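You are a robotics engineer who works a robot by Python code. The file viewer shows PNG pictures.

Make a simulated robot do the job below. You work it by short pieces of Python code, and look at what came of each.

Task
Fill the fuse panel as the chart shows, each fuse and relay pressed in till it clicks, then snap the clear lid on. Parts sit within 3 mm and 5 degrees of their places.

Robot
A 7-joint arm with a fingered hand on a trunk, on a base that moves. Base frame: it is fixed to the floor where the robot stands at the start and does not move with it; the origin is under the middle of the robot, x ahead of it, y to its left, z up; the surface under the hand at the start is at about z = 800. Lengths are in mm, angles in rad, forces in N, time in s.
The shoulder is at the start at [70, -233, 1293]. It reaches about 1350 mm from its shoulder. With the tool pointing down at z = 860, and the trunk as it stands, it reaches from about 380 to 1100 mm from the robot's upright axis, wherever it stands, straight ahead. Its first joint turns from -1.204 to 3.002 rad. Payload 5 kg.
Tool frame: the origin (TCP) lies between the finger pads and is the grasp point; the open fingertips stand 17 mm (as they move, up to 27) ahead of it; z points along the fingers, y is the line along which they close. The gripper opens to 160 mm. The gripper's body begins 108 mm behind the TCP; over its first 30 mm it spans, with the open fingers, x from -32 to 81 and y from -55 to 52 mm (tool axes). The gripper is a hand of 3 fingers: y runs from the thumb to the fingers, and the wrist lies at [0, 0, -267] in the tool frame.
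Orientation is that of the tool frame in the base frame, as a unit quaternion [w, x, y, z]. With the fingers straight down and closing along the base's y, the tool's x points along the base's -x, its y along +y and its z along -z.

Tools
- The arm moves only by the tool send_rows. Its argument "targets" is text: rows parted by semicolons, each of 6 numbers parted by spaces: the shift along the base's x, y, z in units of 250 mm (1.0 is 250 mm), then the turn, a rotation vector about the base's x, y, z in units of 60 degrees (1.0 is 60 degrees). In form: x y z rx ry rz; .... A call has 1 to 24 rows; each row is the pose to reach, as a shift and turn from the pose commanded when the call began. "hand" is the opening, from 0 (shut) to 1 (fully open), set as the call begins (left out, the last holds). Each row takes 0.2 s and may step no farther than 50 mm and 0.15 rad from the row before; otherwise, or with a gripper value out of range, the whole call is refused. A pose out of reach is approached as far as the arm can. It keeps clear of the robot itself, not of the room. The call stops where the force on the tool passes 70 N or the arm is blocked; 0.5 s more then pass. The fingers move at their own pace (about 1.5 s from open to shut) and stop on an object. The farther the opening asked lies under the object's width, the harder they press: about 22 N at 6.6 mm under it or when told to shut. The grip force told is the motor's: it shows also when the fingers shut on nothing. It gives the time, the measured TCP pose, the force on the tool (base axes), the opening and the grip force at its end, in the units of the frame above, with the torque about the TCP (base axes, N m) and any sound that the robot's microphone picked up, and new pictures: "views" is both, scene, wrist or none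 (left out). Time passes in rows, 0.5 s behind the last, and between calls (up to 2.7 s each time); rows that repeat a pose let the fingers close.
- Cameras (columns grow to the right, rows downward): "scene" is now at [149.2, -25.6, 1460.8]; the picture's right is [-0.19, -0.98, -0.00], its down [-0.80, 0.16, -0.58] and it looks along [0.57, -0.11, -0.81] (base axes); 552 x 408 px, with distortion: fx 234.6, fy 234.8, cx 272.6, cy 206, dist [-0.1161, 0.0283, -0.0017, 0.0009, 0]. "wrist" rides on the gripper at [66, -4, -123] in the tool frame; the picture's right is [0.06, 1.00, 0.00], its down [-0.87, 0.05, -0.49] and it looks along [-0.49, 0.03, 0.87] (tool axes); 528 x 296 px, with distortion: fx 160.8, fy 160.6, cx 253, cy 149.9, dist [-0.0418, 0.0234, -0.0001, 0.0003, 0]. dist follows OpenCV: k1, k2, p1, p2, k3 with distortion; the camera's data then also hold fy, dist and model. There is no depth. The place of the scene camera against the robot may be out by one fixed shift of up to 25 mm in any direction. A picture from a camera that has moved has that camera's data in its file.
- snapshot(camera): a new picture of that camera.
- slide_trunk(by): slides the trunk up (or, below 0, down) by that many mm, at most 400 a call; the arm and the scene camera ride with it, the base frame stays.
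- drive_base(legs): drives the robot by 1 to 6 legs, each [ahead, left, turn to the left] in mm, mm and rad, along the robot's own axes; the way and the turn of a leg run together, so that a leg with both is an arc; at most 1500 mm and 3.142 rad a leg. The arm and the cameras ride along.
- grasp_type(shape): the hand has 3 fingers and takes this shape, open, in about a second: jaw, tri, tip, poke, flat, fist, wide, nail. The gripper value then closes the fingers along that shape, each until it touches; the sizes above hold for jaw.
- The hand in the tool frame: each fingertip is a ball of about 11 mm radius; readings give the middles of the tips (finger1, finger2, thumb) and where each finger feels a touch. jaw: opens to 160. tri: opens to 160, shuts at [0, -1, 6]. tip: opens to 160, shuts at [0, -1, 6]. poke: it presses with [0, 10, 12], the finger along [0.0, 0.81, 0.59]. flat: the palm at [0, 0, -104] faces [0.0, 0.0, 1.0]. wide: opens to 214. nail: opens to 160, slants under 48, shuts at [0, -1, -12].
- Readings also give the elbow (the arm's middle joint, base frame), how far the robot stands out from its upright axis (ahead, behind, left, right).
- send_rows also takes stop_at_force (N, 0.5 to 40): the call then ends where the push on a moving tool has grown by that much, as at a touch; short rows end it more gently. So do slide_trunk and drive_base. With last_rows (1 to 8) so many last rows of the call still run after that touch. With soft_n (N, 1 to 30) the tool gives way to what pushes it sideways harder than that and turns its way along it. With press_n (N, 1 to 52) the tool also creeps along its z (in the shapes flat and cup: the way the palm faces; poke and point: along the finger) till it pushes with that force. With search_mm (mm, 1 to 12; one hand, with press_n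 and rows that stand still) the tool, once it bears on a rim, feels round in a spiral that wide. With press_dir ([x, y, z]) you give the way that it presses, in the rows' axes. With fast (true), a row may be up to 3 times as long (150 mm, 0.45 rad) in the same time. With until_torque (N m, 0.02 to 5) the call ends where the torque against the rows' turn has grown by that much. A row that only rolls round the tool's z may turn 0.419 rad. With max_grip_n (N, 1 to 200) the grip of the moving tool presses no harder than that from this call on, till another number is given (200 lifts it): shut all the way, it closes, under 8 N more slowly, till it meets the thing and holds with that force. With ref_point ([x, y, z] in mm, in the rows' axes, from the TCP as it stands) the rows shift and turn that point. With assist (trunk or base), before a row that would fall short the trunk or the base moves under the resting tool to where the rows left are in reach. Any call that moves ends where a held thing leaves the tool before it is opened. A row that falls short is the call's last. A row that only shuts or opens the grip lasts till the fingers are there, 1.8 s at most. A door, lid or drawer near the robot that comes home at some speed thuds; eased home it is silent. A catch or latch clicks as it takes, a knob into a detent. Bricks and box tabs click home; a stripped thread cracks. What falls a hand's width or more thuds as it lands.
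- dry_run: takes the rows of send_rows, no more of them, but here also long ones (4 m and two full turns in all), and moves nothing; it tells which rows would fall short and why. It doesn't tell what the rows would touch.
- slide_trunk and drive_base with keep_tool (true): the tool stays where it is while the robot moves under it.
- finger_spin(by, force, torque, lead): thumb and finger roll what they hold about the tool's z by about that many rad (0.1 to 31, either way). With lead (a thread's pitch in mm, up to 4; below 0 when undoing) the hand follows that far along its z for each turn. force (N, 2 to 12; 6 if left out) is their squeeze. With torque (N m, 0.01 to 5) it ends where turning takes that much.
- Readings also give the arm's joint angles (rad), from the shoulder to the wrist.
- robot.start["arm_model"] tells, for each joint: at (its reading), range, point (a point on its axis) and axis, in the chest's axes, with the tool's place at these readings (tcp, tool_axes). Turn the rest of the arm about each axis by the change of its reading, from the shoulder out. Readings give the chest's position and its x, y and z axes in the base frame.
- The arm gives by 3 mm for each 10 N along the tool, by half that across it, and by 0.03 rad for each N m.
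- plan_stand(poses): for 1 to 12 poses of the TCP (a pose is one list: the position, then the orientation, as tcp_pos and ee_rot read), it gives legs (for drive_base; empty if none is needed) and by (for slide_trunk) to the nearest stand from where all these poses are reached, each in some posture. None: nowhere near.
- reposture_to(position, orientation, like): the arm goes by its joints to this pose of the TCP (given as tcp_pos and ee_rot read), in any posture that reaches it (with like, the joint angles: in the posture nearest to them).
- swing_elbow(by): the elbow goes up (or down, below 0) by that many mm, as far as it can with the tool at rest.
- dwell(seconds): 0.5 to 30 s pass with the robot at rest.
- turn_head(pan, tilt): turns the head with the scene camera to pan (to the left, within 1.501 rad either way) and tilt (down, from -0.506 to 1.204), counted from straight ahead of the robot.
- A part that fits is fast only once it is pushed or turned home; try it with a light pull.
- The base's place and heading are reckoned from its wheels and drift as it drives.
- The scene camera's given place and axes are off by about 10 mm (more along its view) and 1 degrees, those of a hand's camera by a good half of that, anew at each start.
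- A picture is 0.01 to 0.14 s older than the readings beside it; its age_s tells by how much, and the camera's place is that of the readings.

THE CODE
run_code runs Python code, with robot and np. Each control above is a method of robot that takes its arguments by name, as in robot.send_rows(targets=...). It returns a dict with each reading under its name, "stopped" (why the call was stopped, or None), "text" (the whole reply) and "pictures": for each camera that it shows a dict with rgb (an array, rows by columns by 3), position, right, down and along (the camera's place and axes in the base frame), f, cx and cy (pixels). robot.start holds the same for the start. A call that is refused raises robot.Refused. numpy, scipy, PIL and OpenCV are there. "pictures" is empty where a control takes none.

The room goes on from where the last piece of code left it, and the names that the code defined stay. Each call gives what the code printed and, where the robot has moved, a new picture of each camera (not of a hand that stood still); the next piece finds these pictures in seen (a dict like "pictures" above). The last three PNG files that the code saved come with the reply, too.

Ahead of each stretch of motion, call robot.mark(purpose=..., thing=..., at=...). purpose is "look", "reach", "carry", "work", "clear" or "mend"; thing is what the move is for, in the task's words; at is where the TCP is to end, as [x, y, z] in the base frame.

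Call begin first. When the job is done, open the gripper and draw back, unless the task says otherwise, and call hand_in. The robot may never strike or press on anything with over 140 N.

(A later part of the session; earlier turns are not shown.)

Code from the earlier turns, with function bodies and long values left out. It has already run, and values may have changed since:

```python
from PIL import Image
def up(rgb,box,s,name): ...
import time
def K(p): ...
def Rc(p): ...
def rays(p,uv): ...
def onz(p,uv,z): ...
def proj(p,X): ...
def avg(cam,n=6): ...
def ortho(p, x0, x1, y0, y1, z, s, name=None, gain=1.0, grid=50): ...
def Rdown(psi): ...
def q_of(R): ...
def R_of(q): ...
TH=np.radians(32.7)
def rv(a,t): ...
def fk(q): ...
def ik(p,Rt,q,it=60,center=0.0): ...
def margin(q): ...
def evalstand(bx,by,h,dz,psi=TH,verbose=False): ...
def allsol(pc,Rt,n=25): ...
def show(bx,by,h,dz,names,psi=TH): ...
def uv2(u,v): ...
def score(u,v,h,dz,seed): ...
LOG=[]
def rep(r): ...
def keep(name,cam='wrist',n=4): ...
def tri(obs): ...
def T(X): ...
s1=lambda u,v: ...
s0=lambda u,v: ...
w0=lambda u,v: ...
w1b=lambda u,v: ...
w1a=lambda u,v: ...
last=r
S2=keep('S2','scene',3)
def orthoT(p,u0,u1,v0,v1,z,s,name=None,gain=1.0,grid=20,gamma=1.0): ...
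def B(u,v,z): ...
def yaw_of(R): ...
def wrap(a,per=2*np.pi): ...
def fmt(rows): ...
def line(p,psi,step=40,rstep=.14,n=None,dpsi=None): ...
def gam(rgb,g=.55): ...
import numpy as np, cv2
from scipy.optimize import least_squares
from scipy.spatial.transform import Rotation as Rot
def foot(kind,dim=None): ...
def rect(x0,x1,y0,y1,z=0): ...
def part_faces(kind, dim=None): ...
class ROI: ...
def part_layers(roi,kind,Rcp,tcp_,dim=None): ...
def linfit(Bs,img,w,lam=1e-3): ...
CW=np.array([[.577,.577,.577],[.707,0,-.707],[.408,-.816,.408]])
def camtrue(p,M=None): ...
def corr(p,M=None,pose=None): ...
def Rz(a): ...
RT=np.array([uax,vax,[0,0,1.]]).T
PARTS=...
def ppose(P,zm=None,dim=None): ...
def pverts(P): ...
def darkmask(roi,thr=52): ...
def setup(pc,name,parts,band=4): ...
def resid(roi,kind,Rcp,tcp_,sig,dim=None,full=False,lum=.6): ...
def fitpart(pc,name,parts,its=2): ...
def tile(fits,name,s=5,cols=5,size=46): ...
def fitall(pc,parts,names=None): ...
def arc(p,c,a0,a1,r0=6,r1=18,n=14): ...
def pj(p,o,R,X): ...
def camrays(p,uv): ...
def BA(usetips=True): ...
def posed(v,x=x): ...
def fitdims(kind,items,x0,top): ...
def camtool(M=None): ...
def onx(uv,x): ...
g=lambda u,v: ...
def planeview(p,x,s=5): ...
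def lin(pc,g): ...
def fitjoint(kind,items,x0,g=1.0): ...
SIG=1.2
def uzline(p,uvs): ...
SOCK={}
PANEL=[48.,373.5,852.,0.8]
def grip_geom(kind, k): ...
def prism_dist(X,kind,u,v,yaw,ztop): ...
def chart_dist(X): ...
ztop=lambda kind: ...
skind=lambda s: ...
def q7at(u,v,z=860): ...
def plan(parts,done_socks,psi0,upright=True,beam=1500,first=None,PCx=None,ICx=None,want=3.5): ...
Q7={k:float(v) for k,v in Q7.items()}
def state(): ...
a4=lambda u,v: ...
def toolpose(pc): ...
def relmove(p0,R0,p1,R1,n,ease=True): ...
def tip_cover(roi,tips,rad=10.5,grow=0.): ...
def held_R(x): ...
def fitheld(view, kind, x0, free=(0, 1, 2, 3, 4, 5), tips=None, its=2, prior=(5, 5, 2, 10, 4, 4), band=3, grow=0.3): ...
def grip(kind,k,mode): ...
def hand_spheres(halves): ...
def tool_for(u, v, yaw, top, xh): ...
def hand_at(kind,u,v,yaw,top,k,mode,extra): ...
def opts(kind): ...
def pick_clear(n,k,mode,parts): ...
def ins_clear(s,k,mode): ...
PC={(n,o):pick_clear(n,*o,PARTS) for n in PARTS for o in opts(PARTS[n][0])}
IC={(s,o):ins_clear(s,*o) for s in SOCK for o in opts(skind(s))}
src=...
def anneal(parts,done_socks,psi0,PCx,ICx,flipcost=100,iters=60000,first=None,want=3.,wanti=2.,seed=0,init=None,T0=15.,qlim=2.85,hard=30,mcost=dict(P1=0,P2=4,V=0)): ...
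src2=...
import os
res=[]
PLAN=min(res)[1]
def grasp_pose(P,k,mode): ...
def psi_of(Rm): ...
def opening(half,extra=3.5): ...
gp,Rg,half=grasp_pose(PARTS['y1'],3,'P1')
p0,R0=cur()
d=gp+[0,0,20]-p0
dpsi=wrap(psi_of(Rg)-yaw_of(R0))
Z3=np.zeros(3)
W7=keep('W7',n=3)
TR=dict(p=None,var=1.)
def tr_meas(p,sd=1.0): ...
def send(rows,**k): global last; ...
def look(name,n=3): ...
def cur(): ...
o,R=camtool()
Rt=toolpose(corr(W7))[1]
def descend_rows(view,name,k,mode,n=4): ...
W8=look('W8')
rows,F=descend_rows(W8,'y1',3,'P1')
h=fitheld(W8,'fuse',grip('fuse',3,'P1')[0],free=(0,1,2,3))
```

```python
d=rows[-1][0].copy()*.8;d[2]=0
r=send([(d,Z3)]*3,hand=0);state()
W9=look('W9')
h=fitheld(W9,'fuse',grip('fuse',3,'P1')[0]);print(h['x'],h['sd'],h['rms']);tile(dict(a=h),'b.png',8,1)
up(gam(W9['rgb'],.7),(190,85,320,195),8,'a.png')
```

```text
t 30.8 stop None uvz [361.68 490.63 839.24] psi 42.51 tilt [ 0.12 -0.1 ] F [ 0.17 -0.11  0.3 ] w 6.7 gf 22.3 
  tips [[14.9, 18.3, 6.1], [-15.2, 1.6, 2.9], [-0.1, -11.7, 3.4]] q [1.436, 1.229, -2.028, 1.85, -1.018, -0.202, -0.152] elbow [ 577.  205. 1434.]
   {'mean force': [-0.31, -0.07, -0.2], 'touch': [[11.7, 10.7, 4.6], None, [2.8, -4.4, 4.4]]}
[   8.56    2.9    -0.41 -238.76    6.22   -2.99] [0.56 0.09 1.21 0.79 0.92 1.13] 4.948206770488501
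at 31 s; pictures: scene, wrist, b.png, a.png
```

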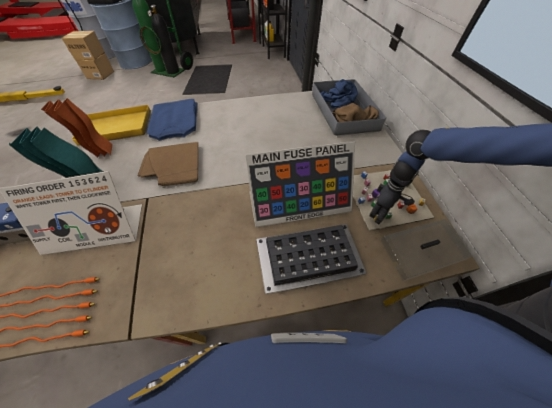

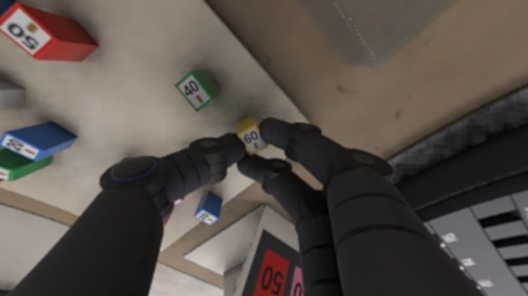

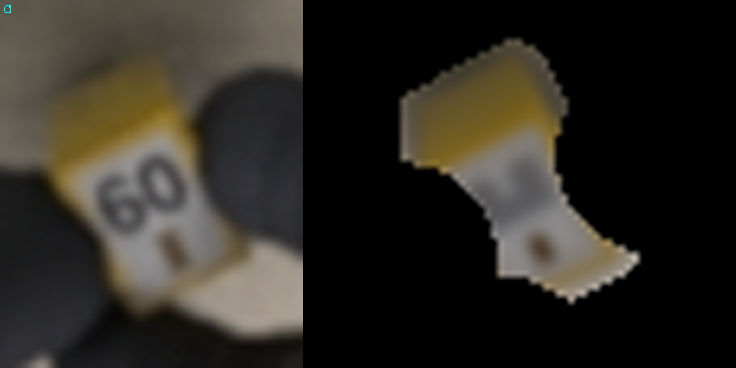

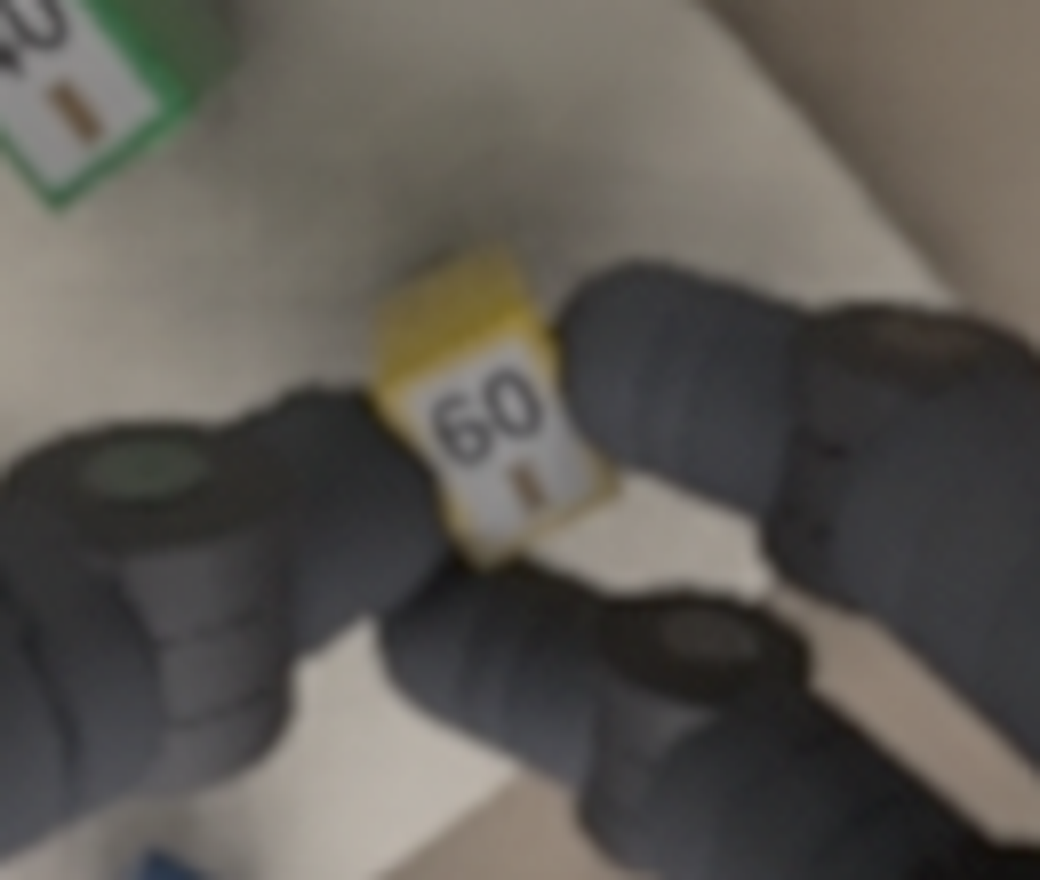

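```python
def sock_uv(s,panel=None):
    P=PANEL if panel is None else panel
    return np.array(P[:2])+Rz(np.radians(P[3]))[:2,:2]@SOCK[s]
def sstep(t): t=np.clip(t,0,1);return t*t*(3-2*t)
def transit(p1,R1,q7end,zc=908.,lift=(9,24),hold=0,half=20,step=42.,rstep=.145,drop=2):
    # flowing path: straight up, across at cruise height, down onto p1; the turn keeps joint 7 in range
    p0,R0=cur();R0=R0.as_matrix();a,b=T(p0),T(p1);y0=psi_of(R0);y1=psi_of(R1)
    q7=last['joint angles'][6];dpsi=wrap(y1-y0);
    psiT=wrap(wrap(y1-TH)-q7end)+q7end;want=q7-(q7end-psiT)   # about this much turn, with the arm's own swing
    ps0=wrap(wrap(y0-TH)-(q7+wrap(y0-TH)))+(q7+wrap(y0-TH))
    base0=wrap(q7+(y0-TH)-.8)+.8;dpsi=psiT-(base0-q7)
    t0=Rot.from_matrix(Rdown(y0).as_matrix().T@R0).as_rotvec();t1=Rot.from_matrix(Rdown(y1).as_matrix().T@R1).as_rotvec()
    S=hand_spheres([half]*3);best=None
    for bulge in (0,.25,.5,.75,1.,1.3):
        far,near=(a,b) if a[1]>b[1] else (b,a)
        c=(a[:2]+b[:2])/2*(1-bulge)+bulge*np.array([max(far[0],near[0])+15,min(near[1]+60,far[1])])
        ss=np.linspace(0,1,200)[:,None];curve=(1-ss)**2*a[:2]+2*ss*(1-ss)*c+ss**2*b[:2];L=np.r_[0,np.cumsum(np.linalg.norm(np.diff(curve,axis=0),axis=1))]
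        for n in range(3,60):
            t=np.arange(1,n+1)/n;acc=min(.3,2.5/n)
            sp=np.minimum(1,np.minimum((np.arange(n)+.7)/n,(n-np.arange(n)-.3)/n)/acc);s=np.cumsum(sp)/sp.sum()
            if np.diff(np.r_[0,s]).max()*L[-1]<=step and np.diff(np.r_[0,s]).max()*np.hypot(dpsi,np.linalg.norm(t1-t0))<=rstep: break
        P=[np.array(a)]*hold+[a+[0,0,h] for h in lift];Rs=[R0]*len(P);z=P[-1][2] if P else a[2]
        for i in range(n):
            z=z+np.clip(zc-z,-18,18)*(1 if abs(zc-z)>6 else .8);left=n-1-i+drop
            zz=min(z,b[2]+(zc-b[2])*sstep(left/(drop+2.2))) if b[2]<zc else z+(b[2]-z)*s[i]
            P.append(np.r_[[np.interp(s[i]*L[-1],L,curve[:,j]) for j in (0,1)],zz]);Rs.append((Rdown(y0+dpsi*s[i])*Rot.from_rotvec(t0+(t1-t0)*s[i])).as_matrix())
        for left in range(drop-1,-1,-1):
            P.append(np.r_[b[:2],b[2]+max(zc-b[2],0)*sstep(left/(drop+2.2))]);Rs.append(R1)
        cl=np.array([(chart_dist(p+S[:,:3]@(RT.T@R_).T)-S[:,3]).min() for p,R_ in zip(P,Rs)])
        if best is None or cl.min()>best[0]+2: best=(cl.min(),P,Rs,bulge)
        if cl.min()>=min(30,cl[0]-1,cl[-1]-1): best=(cl.min(),P,Rs,bulge);break
    cl,P,Rs,bulge=best
    rows=[(RT@p-p0,Rot.from_matrix(R_@R0.T).as_rotvec()) for p,R_ in zip(P,Rs)]
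    print('transit rows',len(rows),'turn',round(np.degrees(dpsi)),'chart clearance',round(cl),'bulge',bulge)
    return rows,P
def hover_pose(s,xh,gap):
    kd=skind(s);c,Rt=tool_for(*sock_uv(s),PANEL[3],PANEL[2]+gap+foot(kd)[1],xh);return RT@c,RT@Rt
XH=h['x'].copy();XH[2]=.5;XH[0]-=.4
p1,R1=hover_pose('F13',XH,10)
rows,P=transit(p1,R1,Q7['F13'],zc=912)
print(np.array(P));print(robot.dry_run(targets=fmt(rows))['text'])
```

```text
transit rows 19 turn 107 chart clearance 75 bulge 0
[[361.79 490.6  848.37]
 [361.79 490.6  863.37]
 [356.58 487.97 881.37]
 [343.92 481.57 899.37]
 [325.31 472.16 912.  ]
 [306.7  462.75 912.  ]
 [288.09 453.35 912.  ]
 [269.48 443.94 912.  ]
 [250.87 434.53 912.  ]
 [232.26 425.12 912.  ]
 [213.65 415.72 912.  ]
 [195.04 406.31 912.  ]
 [176.43 396.9  912.  ]
 [157.82 387.49 912.  ]
 [139.21 378.08 911.85]
 [126.55 371.69 907.49]
 [121.34 369.05 899.82]
 [121.34 369.05 892.51]
 [121.34 369.05 889.26]]
every row is in reach
fingertips at the last pose, as now bent (base frame): [[392.0, 79.0, 886.0], [362.0, 95.0, 885.0], [376.0, 108.0, 885.0]]
at 31 s; pictures: scene, wrist
```

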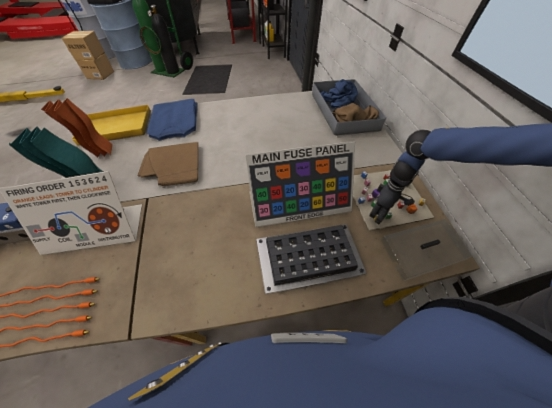

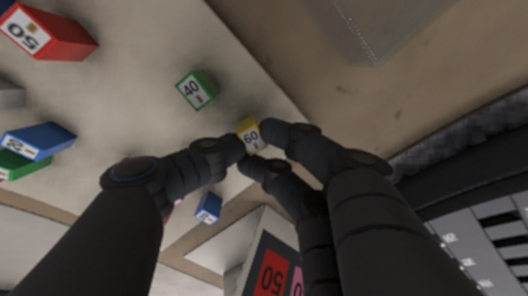

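```python
robot.mark(purpose='carry',thing='yellow 60 fuse',at=(p1-[0,0,22]).tolist())
r=send(rows);state()
W10=look('W10',5)
up(gam(W10['rgb'],.7),(190,75,320,185),8,'a.png');up(gam(W10['rgb'],.7),(0,0,528,296),2.6,'b.png')
```

```text
t 32.7 stop stopped in row 7: the held thing left the tool; the commanded pose is now the measured one uvz [316.68 468.11 912.1 ] psi 62.56 tilt [-0.26 -1.25] F [0.55 0.12 0.4 ] w 0.0 gf 18.6 
  tips [[14.7, 7.7, 5.9], [-14.9, 5.9, 5.9], [-0.2, -9.4, 5.4]] q [1.534, 1.251, -1.997, 2.012, -1.169, -0.19, -0.354] elbow [ 580.  194. 1452.]
   {'stopped in row 7': 'the held thing left the tool; the commanded pose is now the measured one'}
at 33 s; pictures: scene, wrist, a.png, b.png
```

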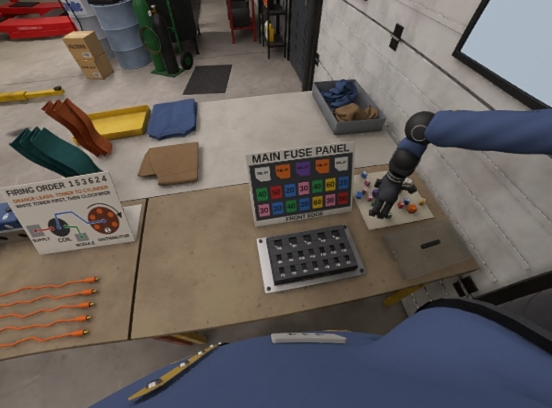

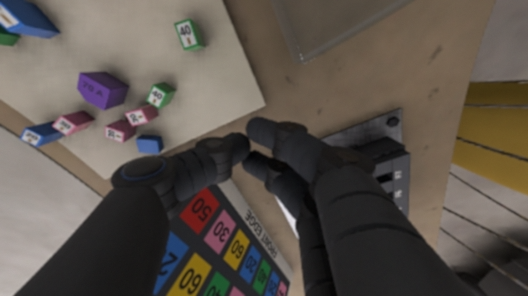

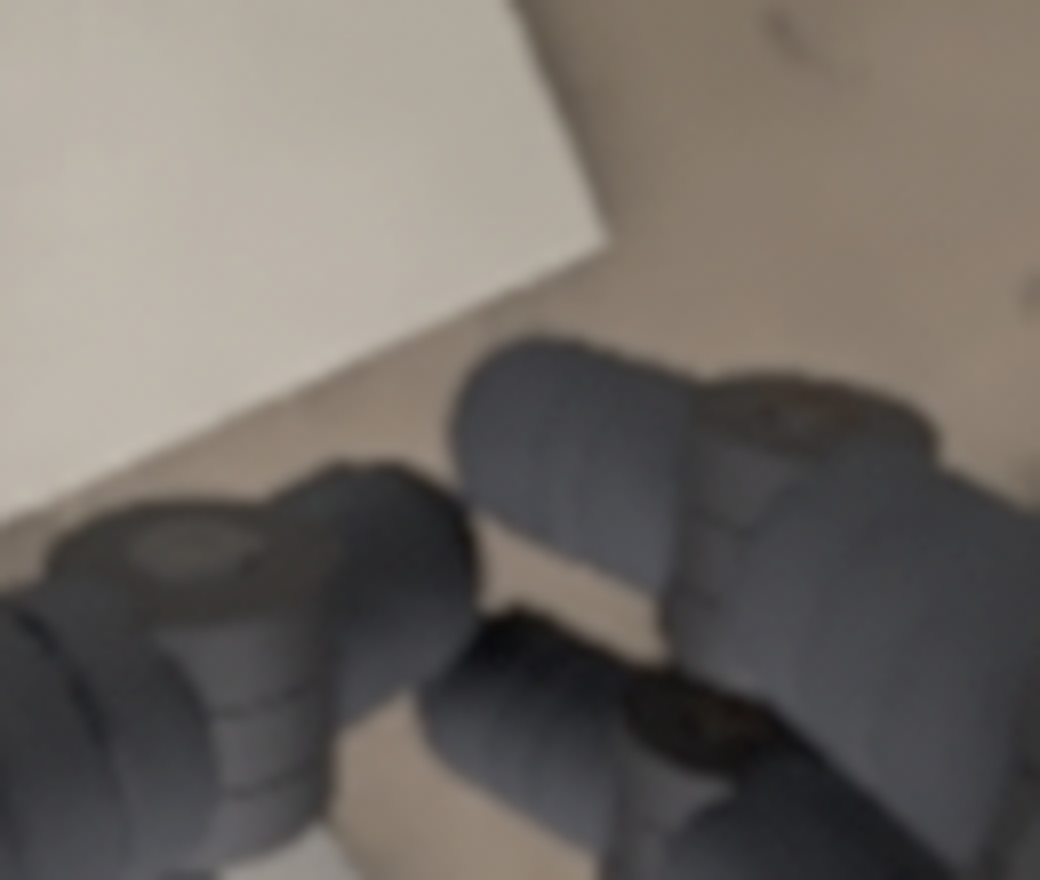

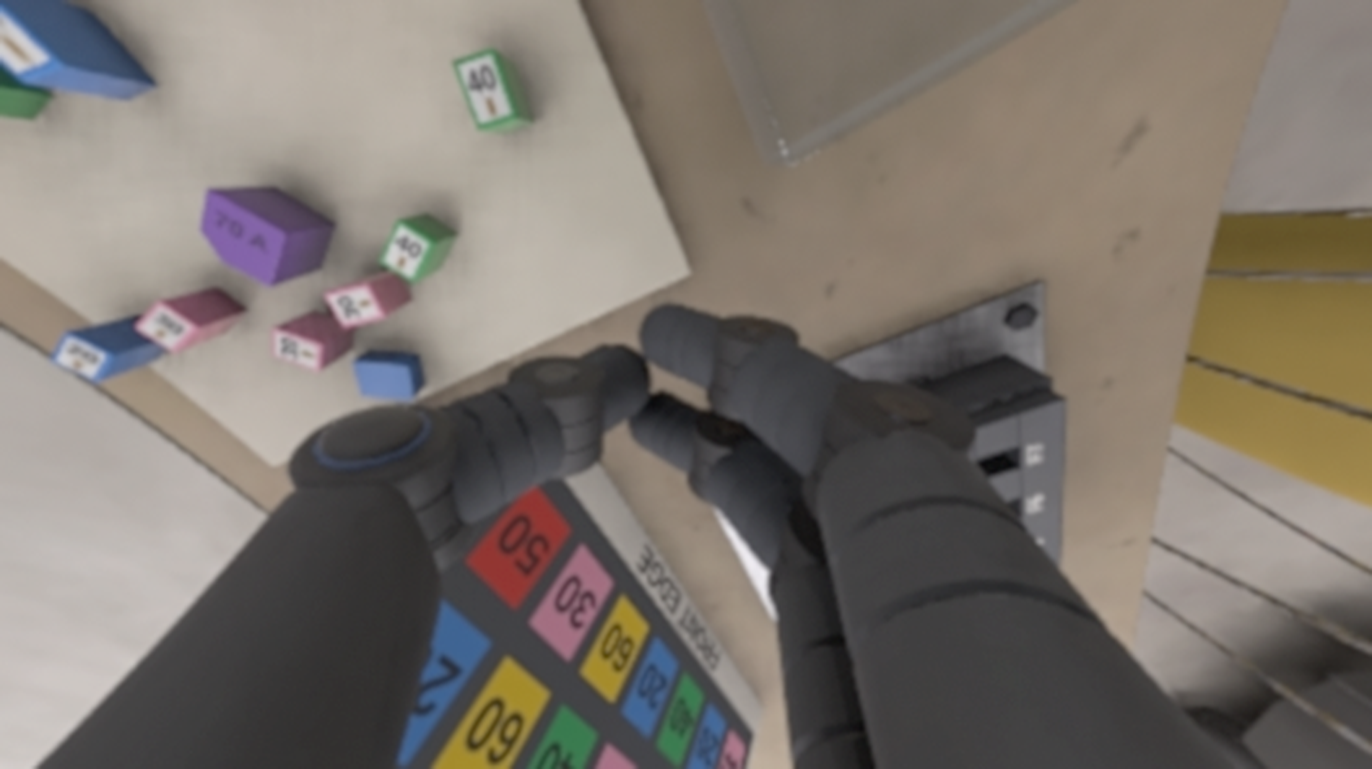

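```python
S10=keep('S10','scene',8)
up(gam(S10['rgb'],.8),(320,140,460,260),9,'a.png')
up(gam(S10['rgb'],.8),(120,60,552,360),3,'b.png')
d=np.abs(S10['f32']-S2['f32']*S10['f32'].mean()/S2['f32'].mean()).max(2)
Image.fromarray(np.clip(d*4,0,255).astype(np.uint8)).resize((1104,816)).save('c.png')
print(S10['position'],S2['position'])
```

```text
[ -30.3  151.2 1644.2] [ -30.2  151.5 1642.7]
at 33 s; pictures: a.png, b.png, c.png
```

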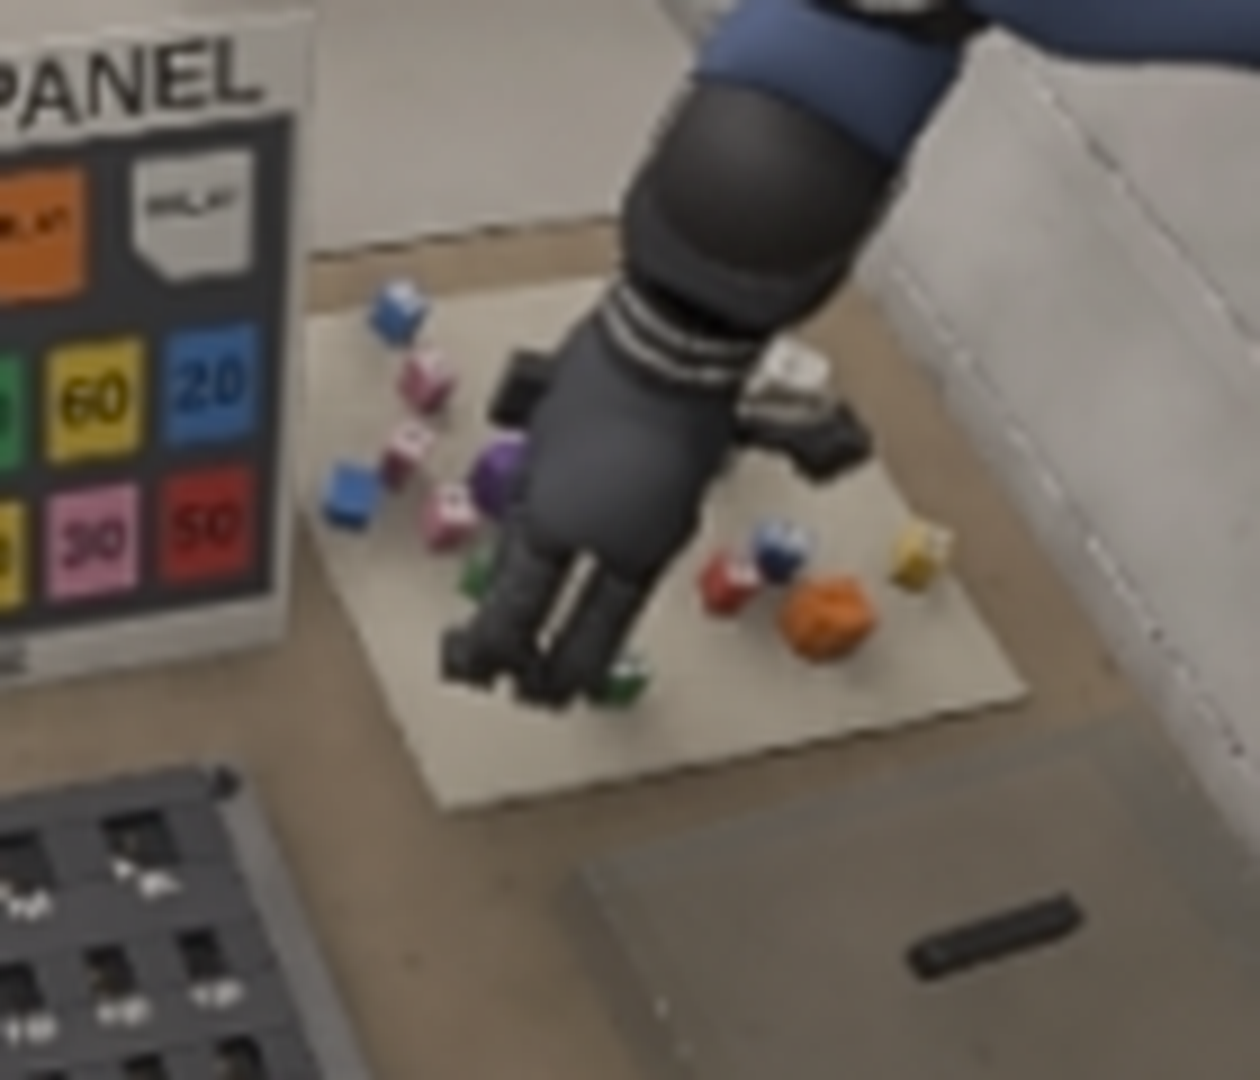

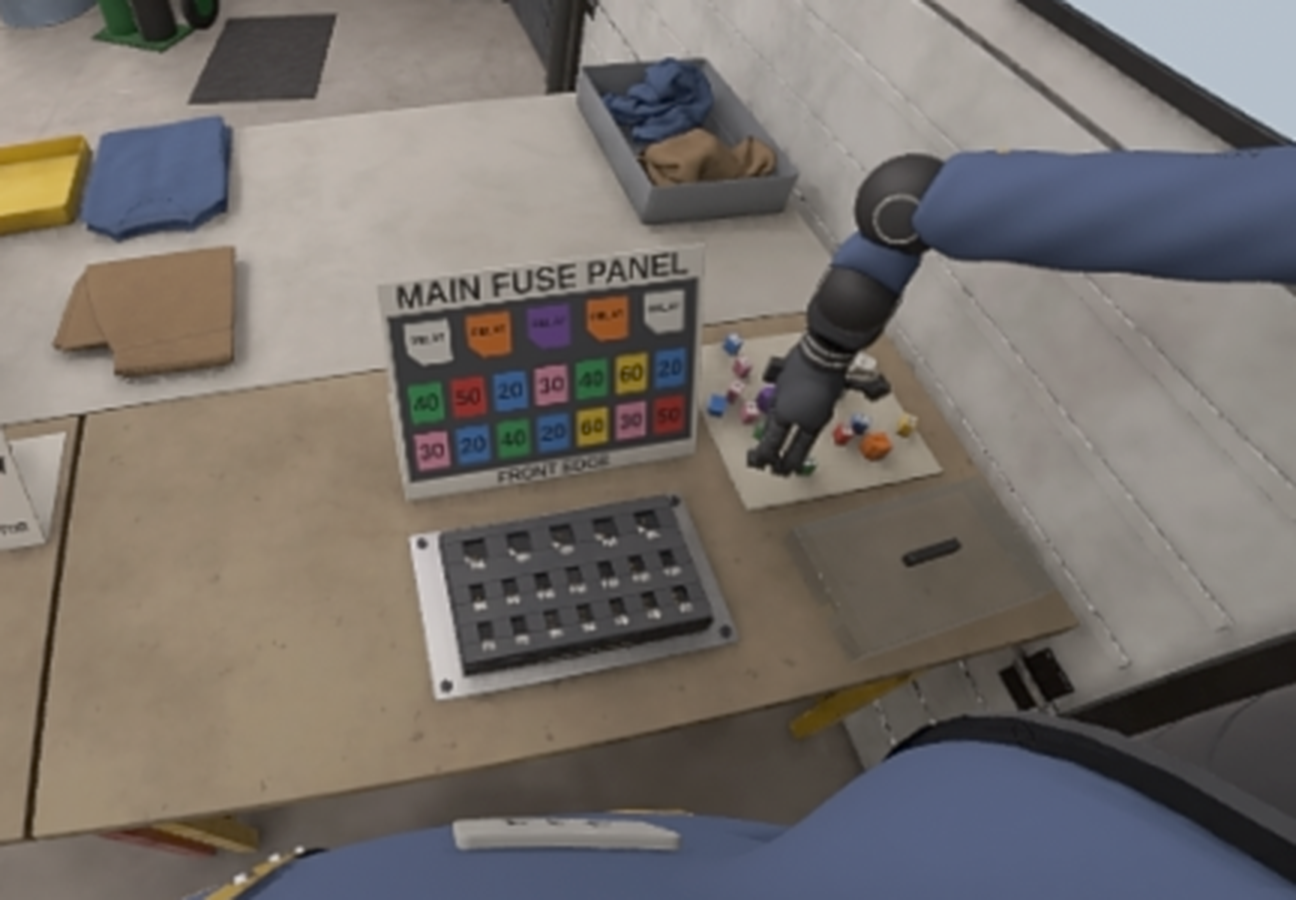

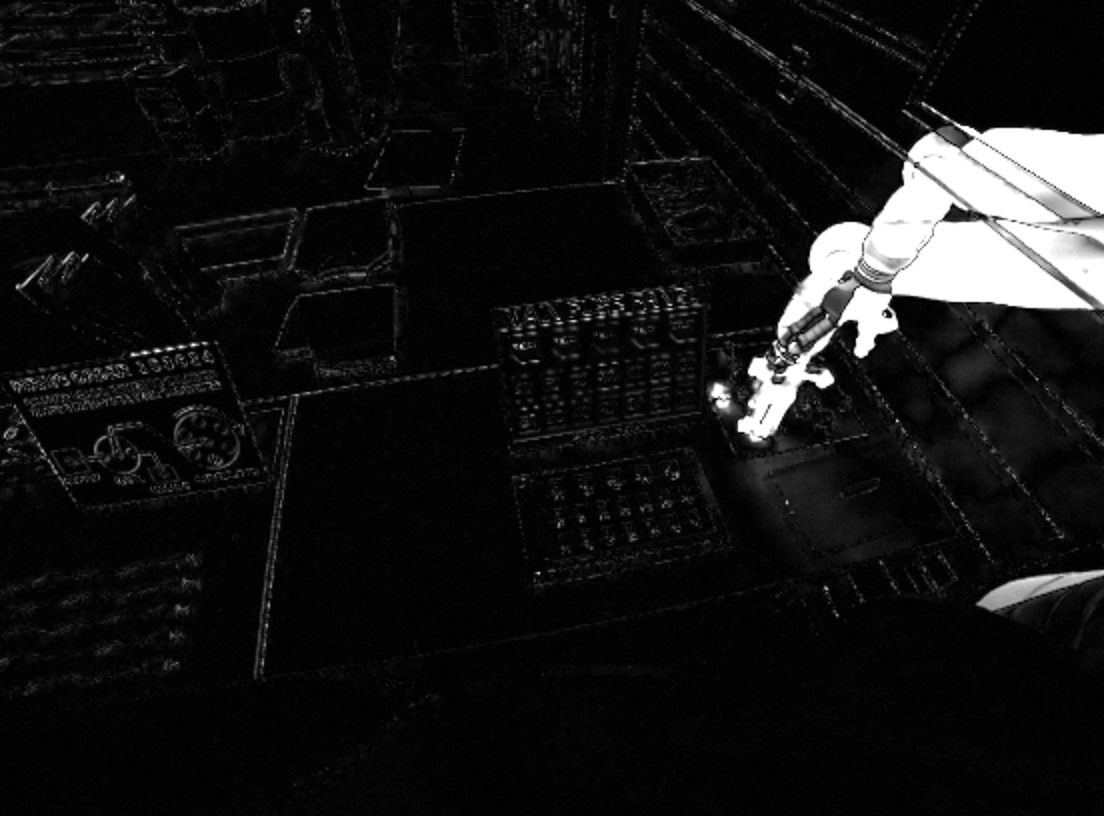

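```python
p1=B(400,570,945);R1=Rdown(TH+np.radians(85)).as_matrix()
robot.mark(purpose='mend',thing='yellow 60 fuse',at=p1.tolist())
r=send(line(p1,TH+np.radians(85),step=30),hand=.6);state()
W11=look('W11',5);S11=keep('S11','scene',4)
up(gam(W11['rgb'],.7),(0,0,528,296),2.6,'b.png')
```

```text
t 34.5 stop None uvz [399.55 570.42 945.13] psi 85.04 tilt [ 0.15 -0.05] F [-0.74 -0.6  -0.2 ] w 94.2 gf 0.0 
  tips [[14.8, 58.3, 5.8], [-14.8, 58.3, 6.3], [0.4, -60.5, 4.5]] q [1.621, 1.213, -2.002, 1.756, -1.19, -0.061, -0.939] elbow [ 572.  213. 1472.]
at 34 s; pictures: scene, wrist, b.png
```

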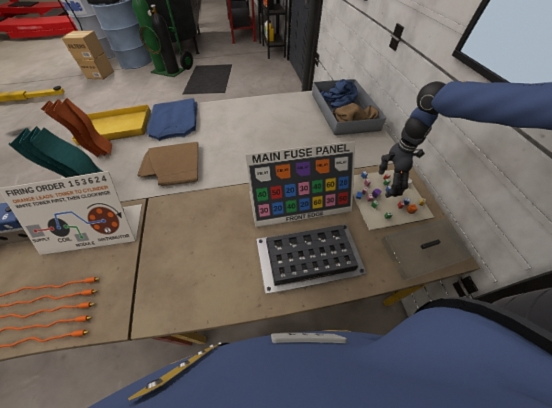

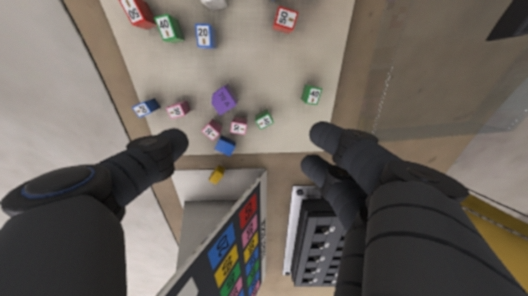

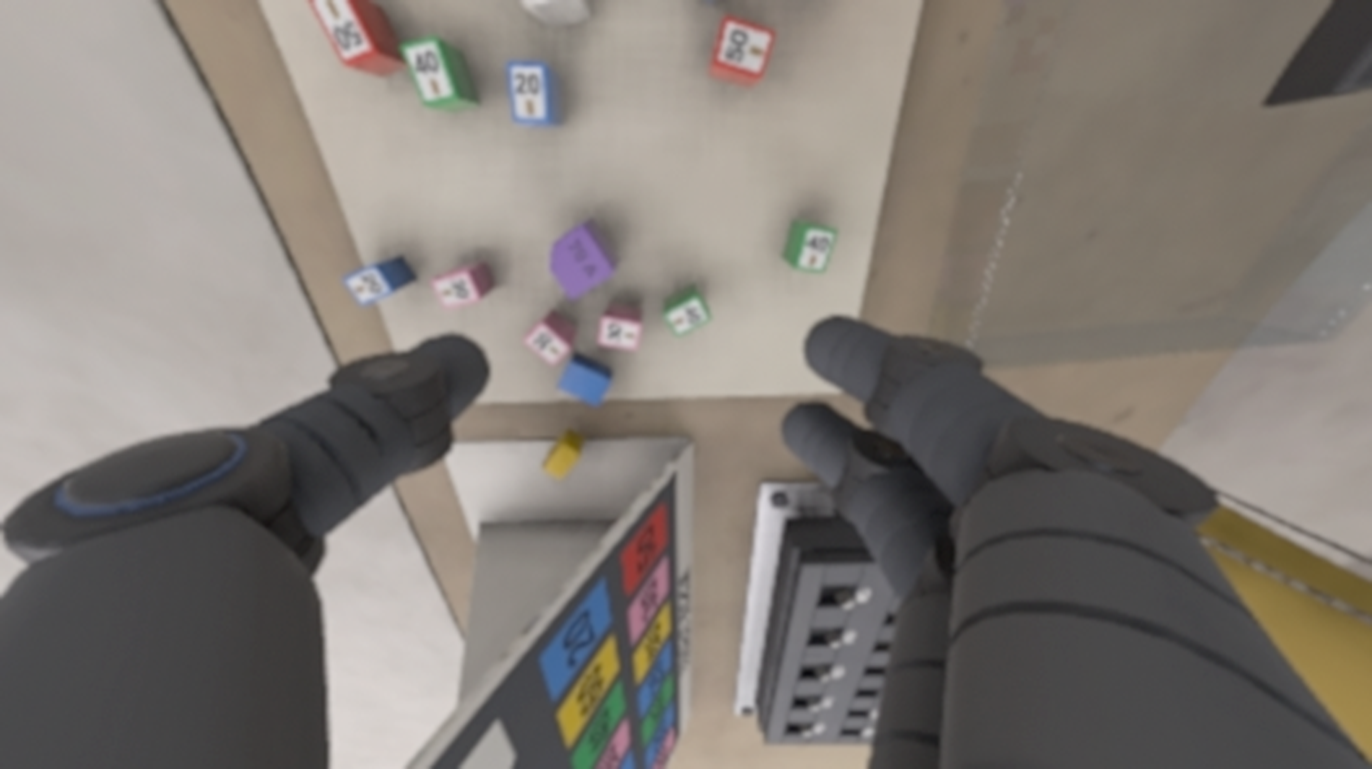

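```python
up(gam(W11['rgb'],.8),(165,105,280,215),10,'a.png')
C11=W11['est']
orthoT(C11,170,440,520,760,815,4.5,'b.png',1.2);
up(gam(W10['rgb'],.8),(95,105,185,170),10,'c.png')
```

```text
at 34 s; pictures: a.png, b.png, c.png
```

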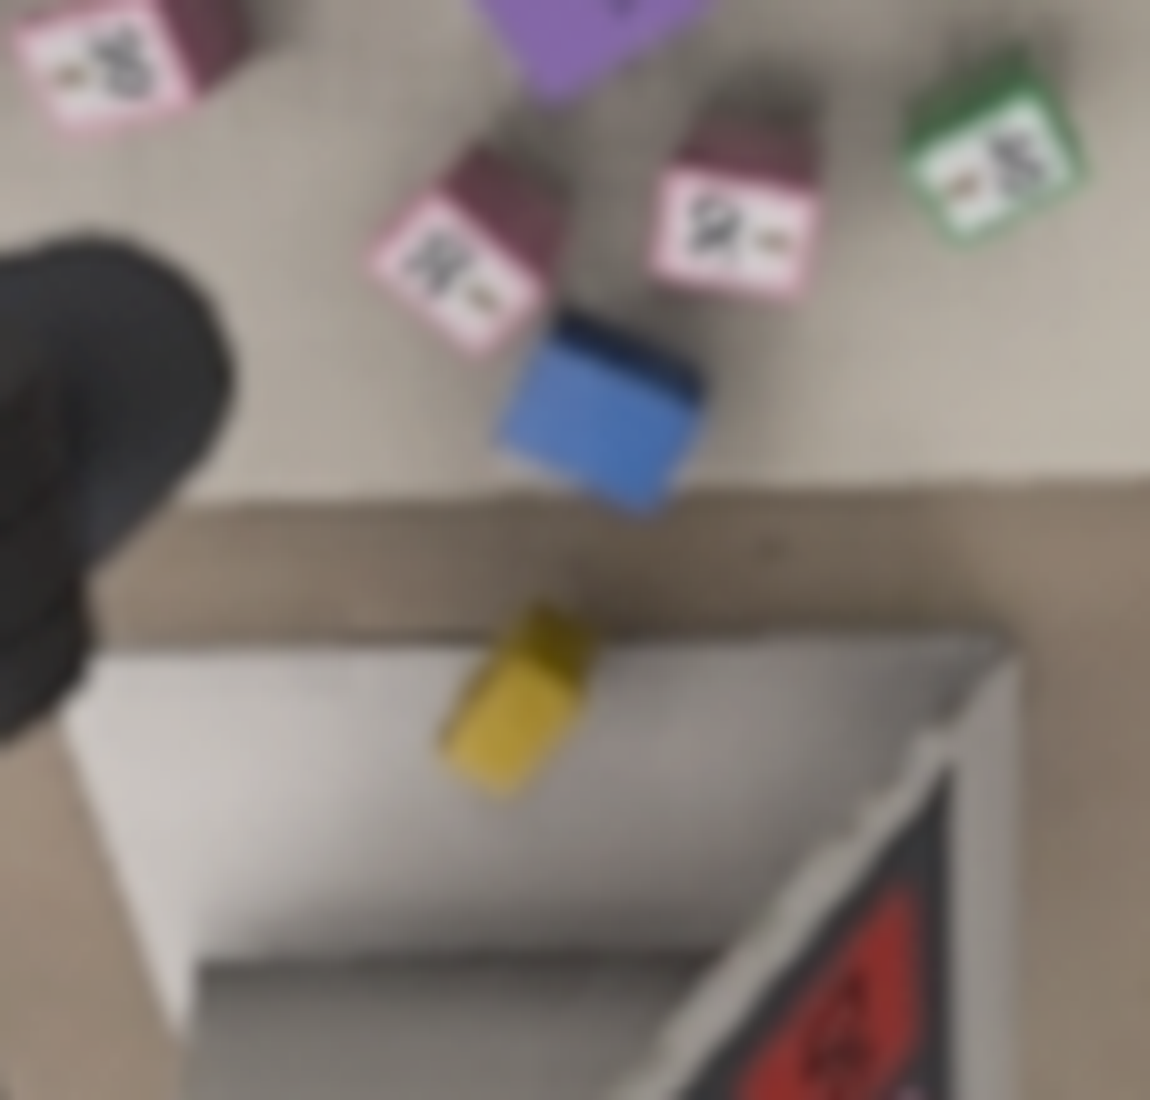

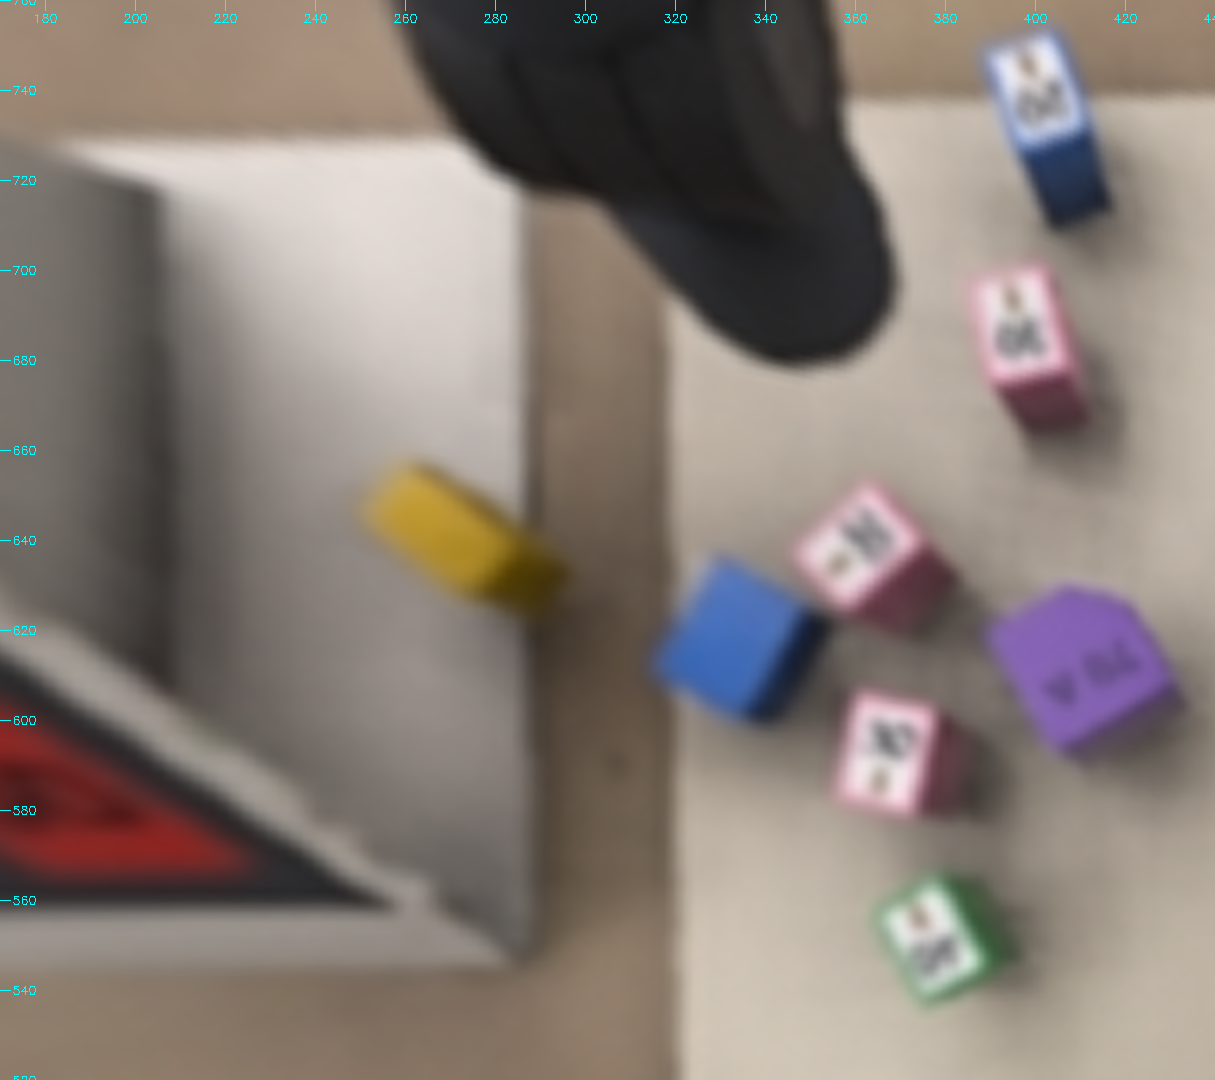

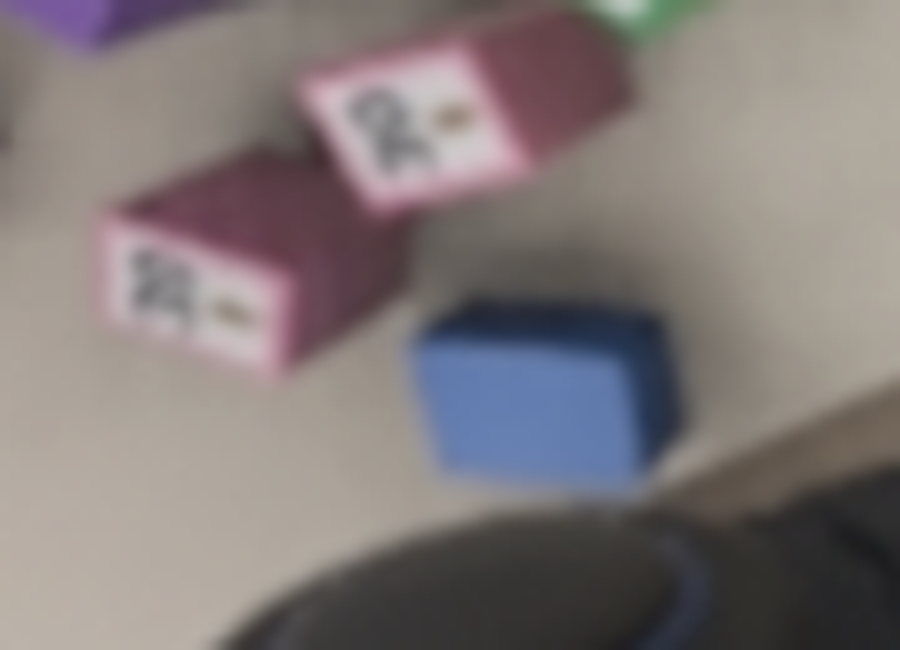

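```python
def fitfree(pcs,kind,R0,t0,mode='lying',zfix=True,band=4):
    # a part in any rest pose: shift in the plane, turn about the vertical (and height)
    R0=np.array(R0);t0=np.array(t0,float);F,H=foot(kind);V=np.r_[np.c_[F,np.zeros(len(F))],np.c_[F,np.full(len(F),-H)]];cen=np.array([0,0,-H/2])
    def pose(x): R=Rz(np.radians(5*x[2]))@R0;return R,t0+R0@cen-R@cen+np.array([x[0],x[1],x[3] if len(x)>3 else 0])
    def layers(roi,pc,x):
        Rp,tp=pose(x);R=Rc(pc);faces,_=part_faces(kind);faces=faces+[np.c_[F,np.full(len(F),-H)][::-1]]
        L=[roi.cover((f@Rp.T+tp-pc['position'])@R) for f in faces];L=[l for l in L if l is not None];return L,np.clip(sum(L),0,1)
    x=np.zeros(3 if zfix else 4)
    for it in range(3):
        rois=[]
        for pc in pcs:
            Rp,tp=pose(x);uv=proj(pc,V@Rp.T+tp);roi=ROI(pc,(*(uv.min(0)-8),*(uv.max(0)+9)));L,sil=layers(roi,pc,x)
            roi.wt=cv2.dilate((roi.down(sil,.3)>.5).astype(np.uint8),cv2.getStructuringElement(cv2.MORPH_ELLIPSE,(2*band+1,)*2)).astype(float)
            if 'tips' in pc: roi.wt[roi.down(tip_cover(roi,pc['tips']),1.)>.1]=0
            Y,X=np.mgrid[-1:1:roi.h*1j,-1:1:roi.w*1j];roi.poly=[np.ones_like(X),X,Y,X*X,X*Y,Y*Y];rois.append(roi)
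        def f(x,full=False):
            out=[]
            for pc,roi in zip(pcs,rois):
                L,sil=layers(roi,pc,x);s=roi.down(sil,SIG);Bs=[roi.down(l,SIG) for l in L]+[(1-s)*b for b in roi.poly]+[s*b for b in roi.poly[1:3]]
                C,r=linfit(Bs,roi.img,roi.wt);out.append(np.stack(Bs,-1)@C if full else ((r@CW.T)*[.3,1,1]).ravel())
            return out if full else np.concatenate(out)
        s=least_squares(f,x,lambda x:np.stack([(f(x+.1*e)-f(x))/.1 for e in np.eye(len(x))],1),loss='soft_l1',f_scale=4,max_nfev=12);x=s.x
    Rp,tp=pose(x);return dict(R=Rp,t=tp,c=tp+Rp@cen,rms=np.sqrt(np.mean(s.fun**2)),fits={str(i):dict(roi=r_,model=m) for i,(r_,m) in enumerate(zip(rois,f(x,True)))})
def lying(u,v,zc,ang,flat):
    up_=RT@np.array([np.cos(np.radians(ang)),np.sin(np.radians(ang)),0]);z=np.array([0,0,1.])
    R=np.array([z,np.cross(up_,z),up_]).T if flat else np.array([np.cross(z,up_),z,up_]).T
    return R,B(u,v,zc)+up_*13.75
LY=fitfree([C11],'fuse',*lying(274,638,821.5,148,False));LB=fitfree([C11,W10['est']],'fuse',*lying(335,616,817.5,60,True),zfix=False)
for L_ in (LY,LB): print(T(L_['c']),np.degrees(np.arctan2(*(RT.T@L_['R'][:,2])[1::-1])),L_['rms'])
tile({**LY['fits'],**{'b'+k:v for k,v in LB['fits'].items()}},'a.png',6,3)
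ff=fitall(C11,{k:v for k,v in PARTS.items() if k not in('y1','b1')})
for k,F in ff.items():
    if F: print(k,np.array(F['P'][1:])-PARTS[k][1:],round(F['rms'],1))
```

```text
[281.34 636.44 821.5 ] 143.95718700952983 2.988788230479716
[336.7  615.87 815.08] 60.29607725280126 3.198371028157203
g1 [0.86 2.   1.22] 3.3
g2 [ 0.86  2.42 -0.82] 3.3
p1 [ 0.87  2.6  -0.52] 3.3
p2 [ 0.76  2.53 -0.95] 3.4
p3 [ 0.76  2.98 -0.51] 3.1
b2 [0.62 2.61 3.17] 4.7
V [0.47 2.51 0.97] 3.0
b3 [0.8  2.78 1.17] 4.4
g3 [0.43 2.68 0.08] 3.5
r2 [ 0.94  3.4  -0.69] 4.4
r1 [ 1.16  2.17 -1.69] 4.3
at 34 s; pictures: a.png
```

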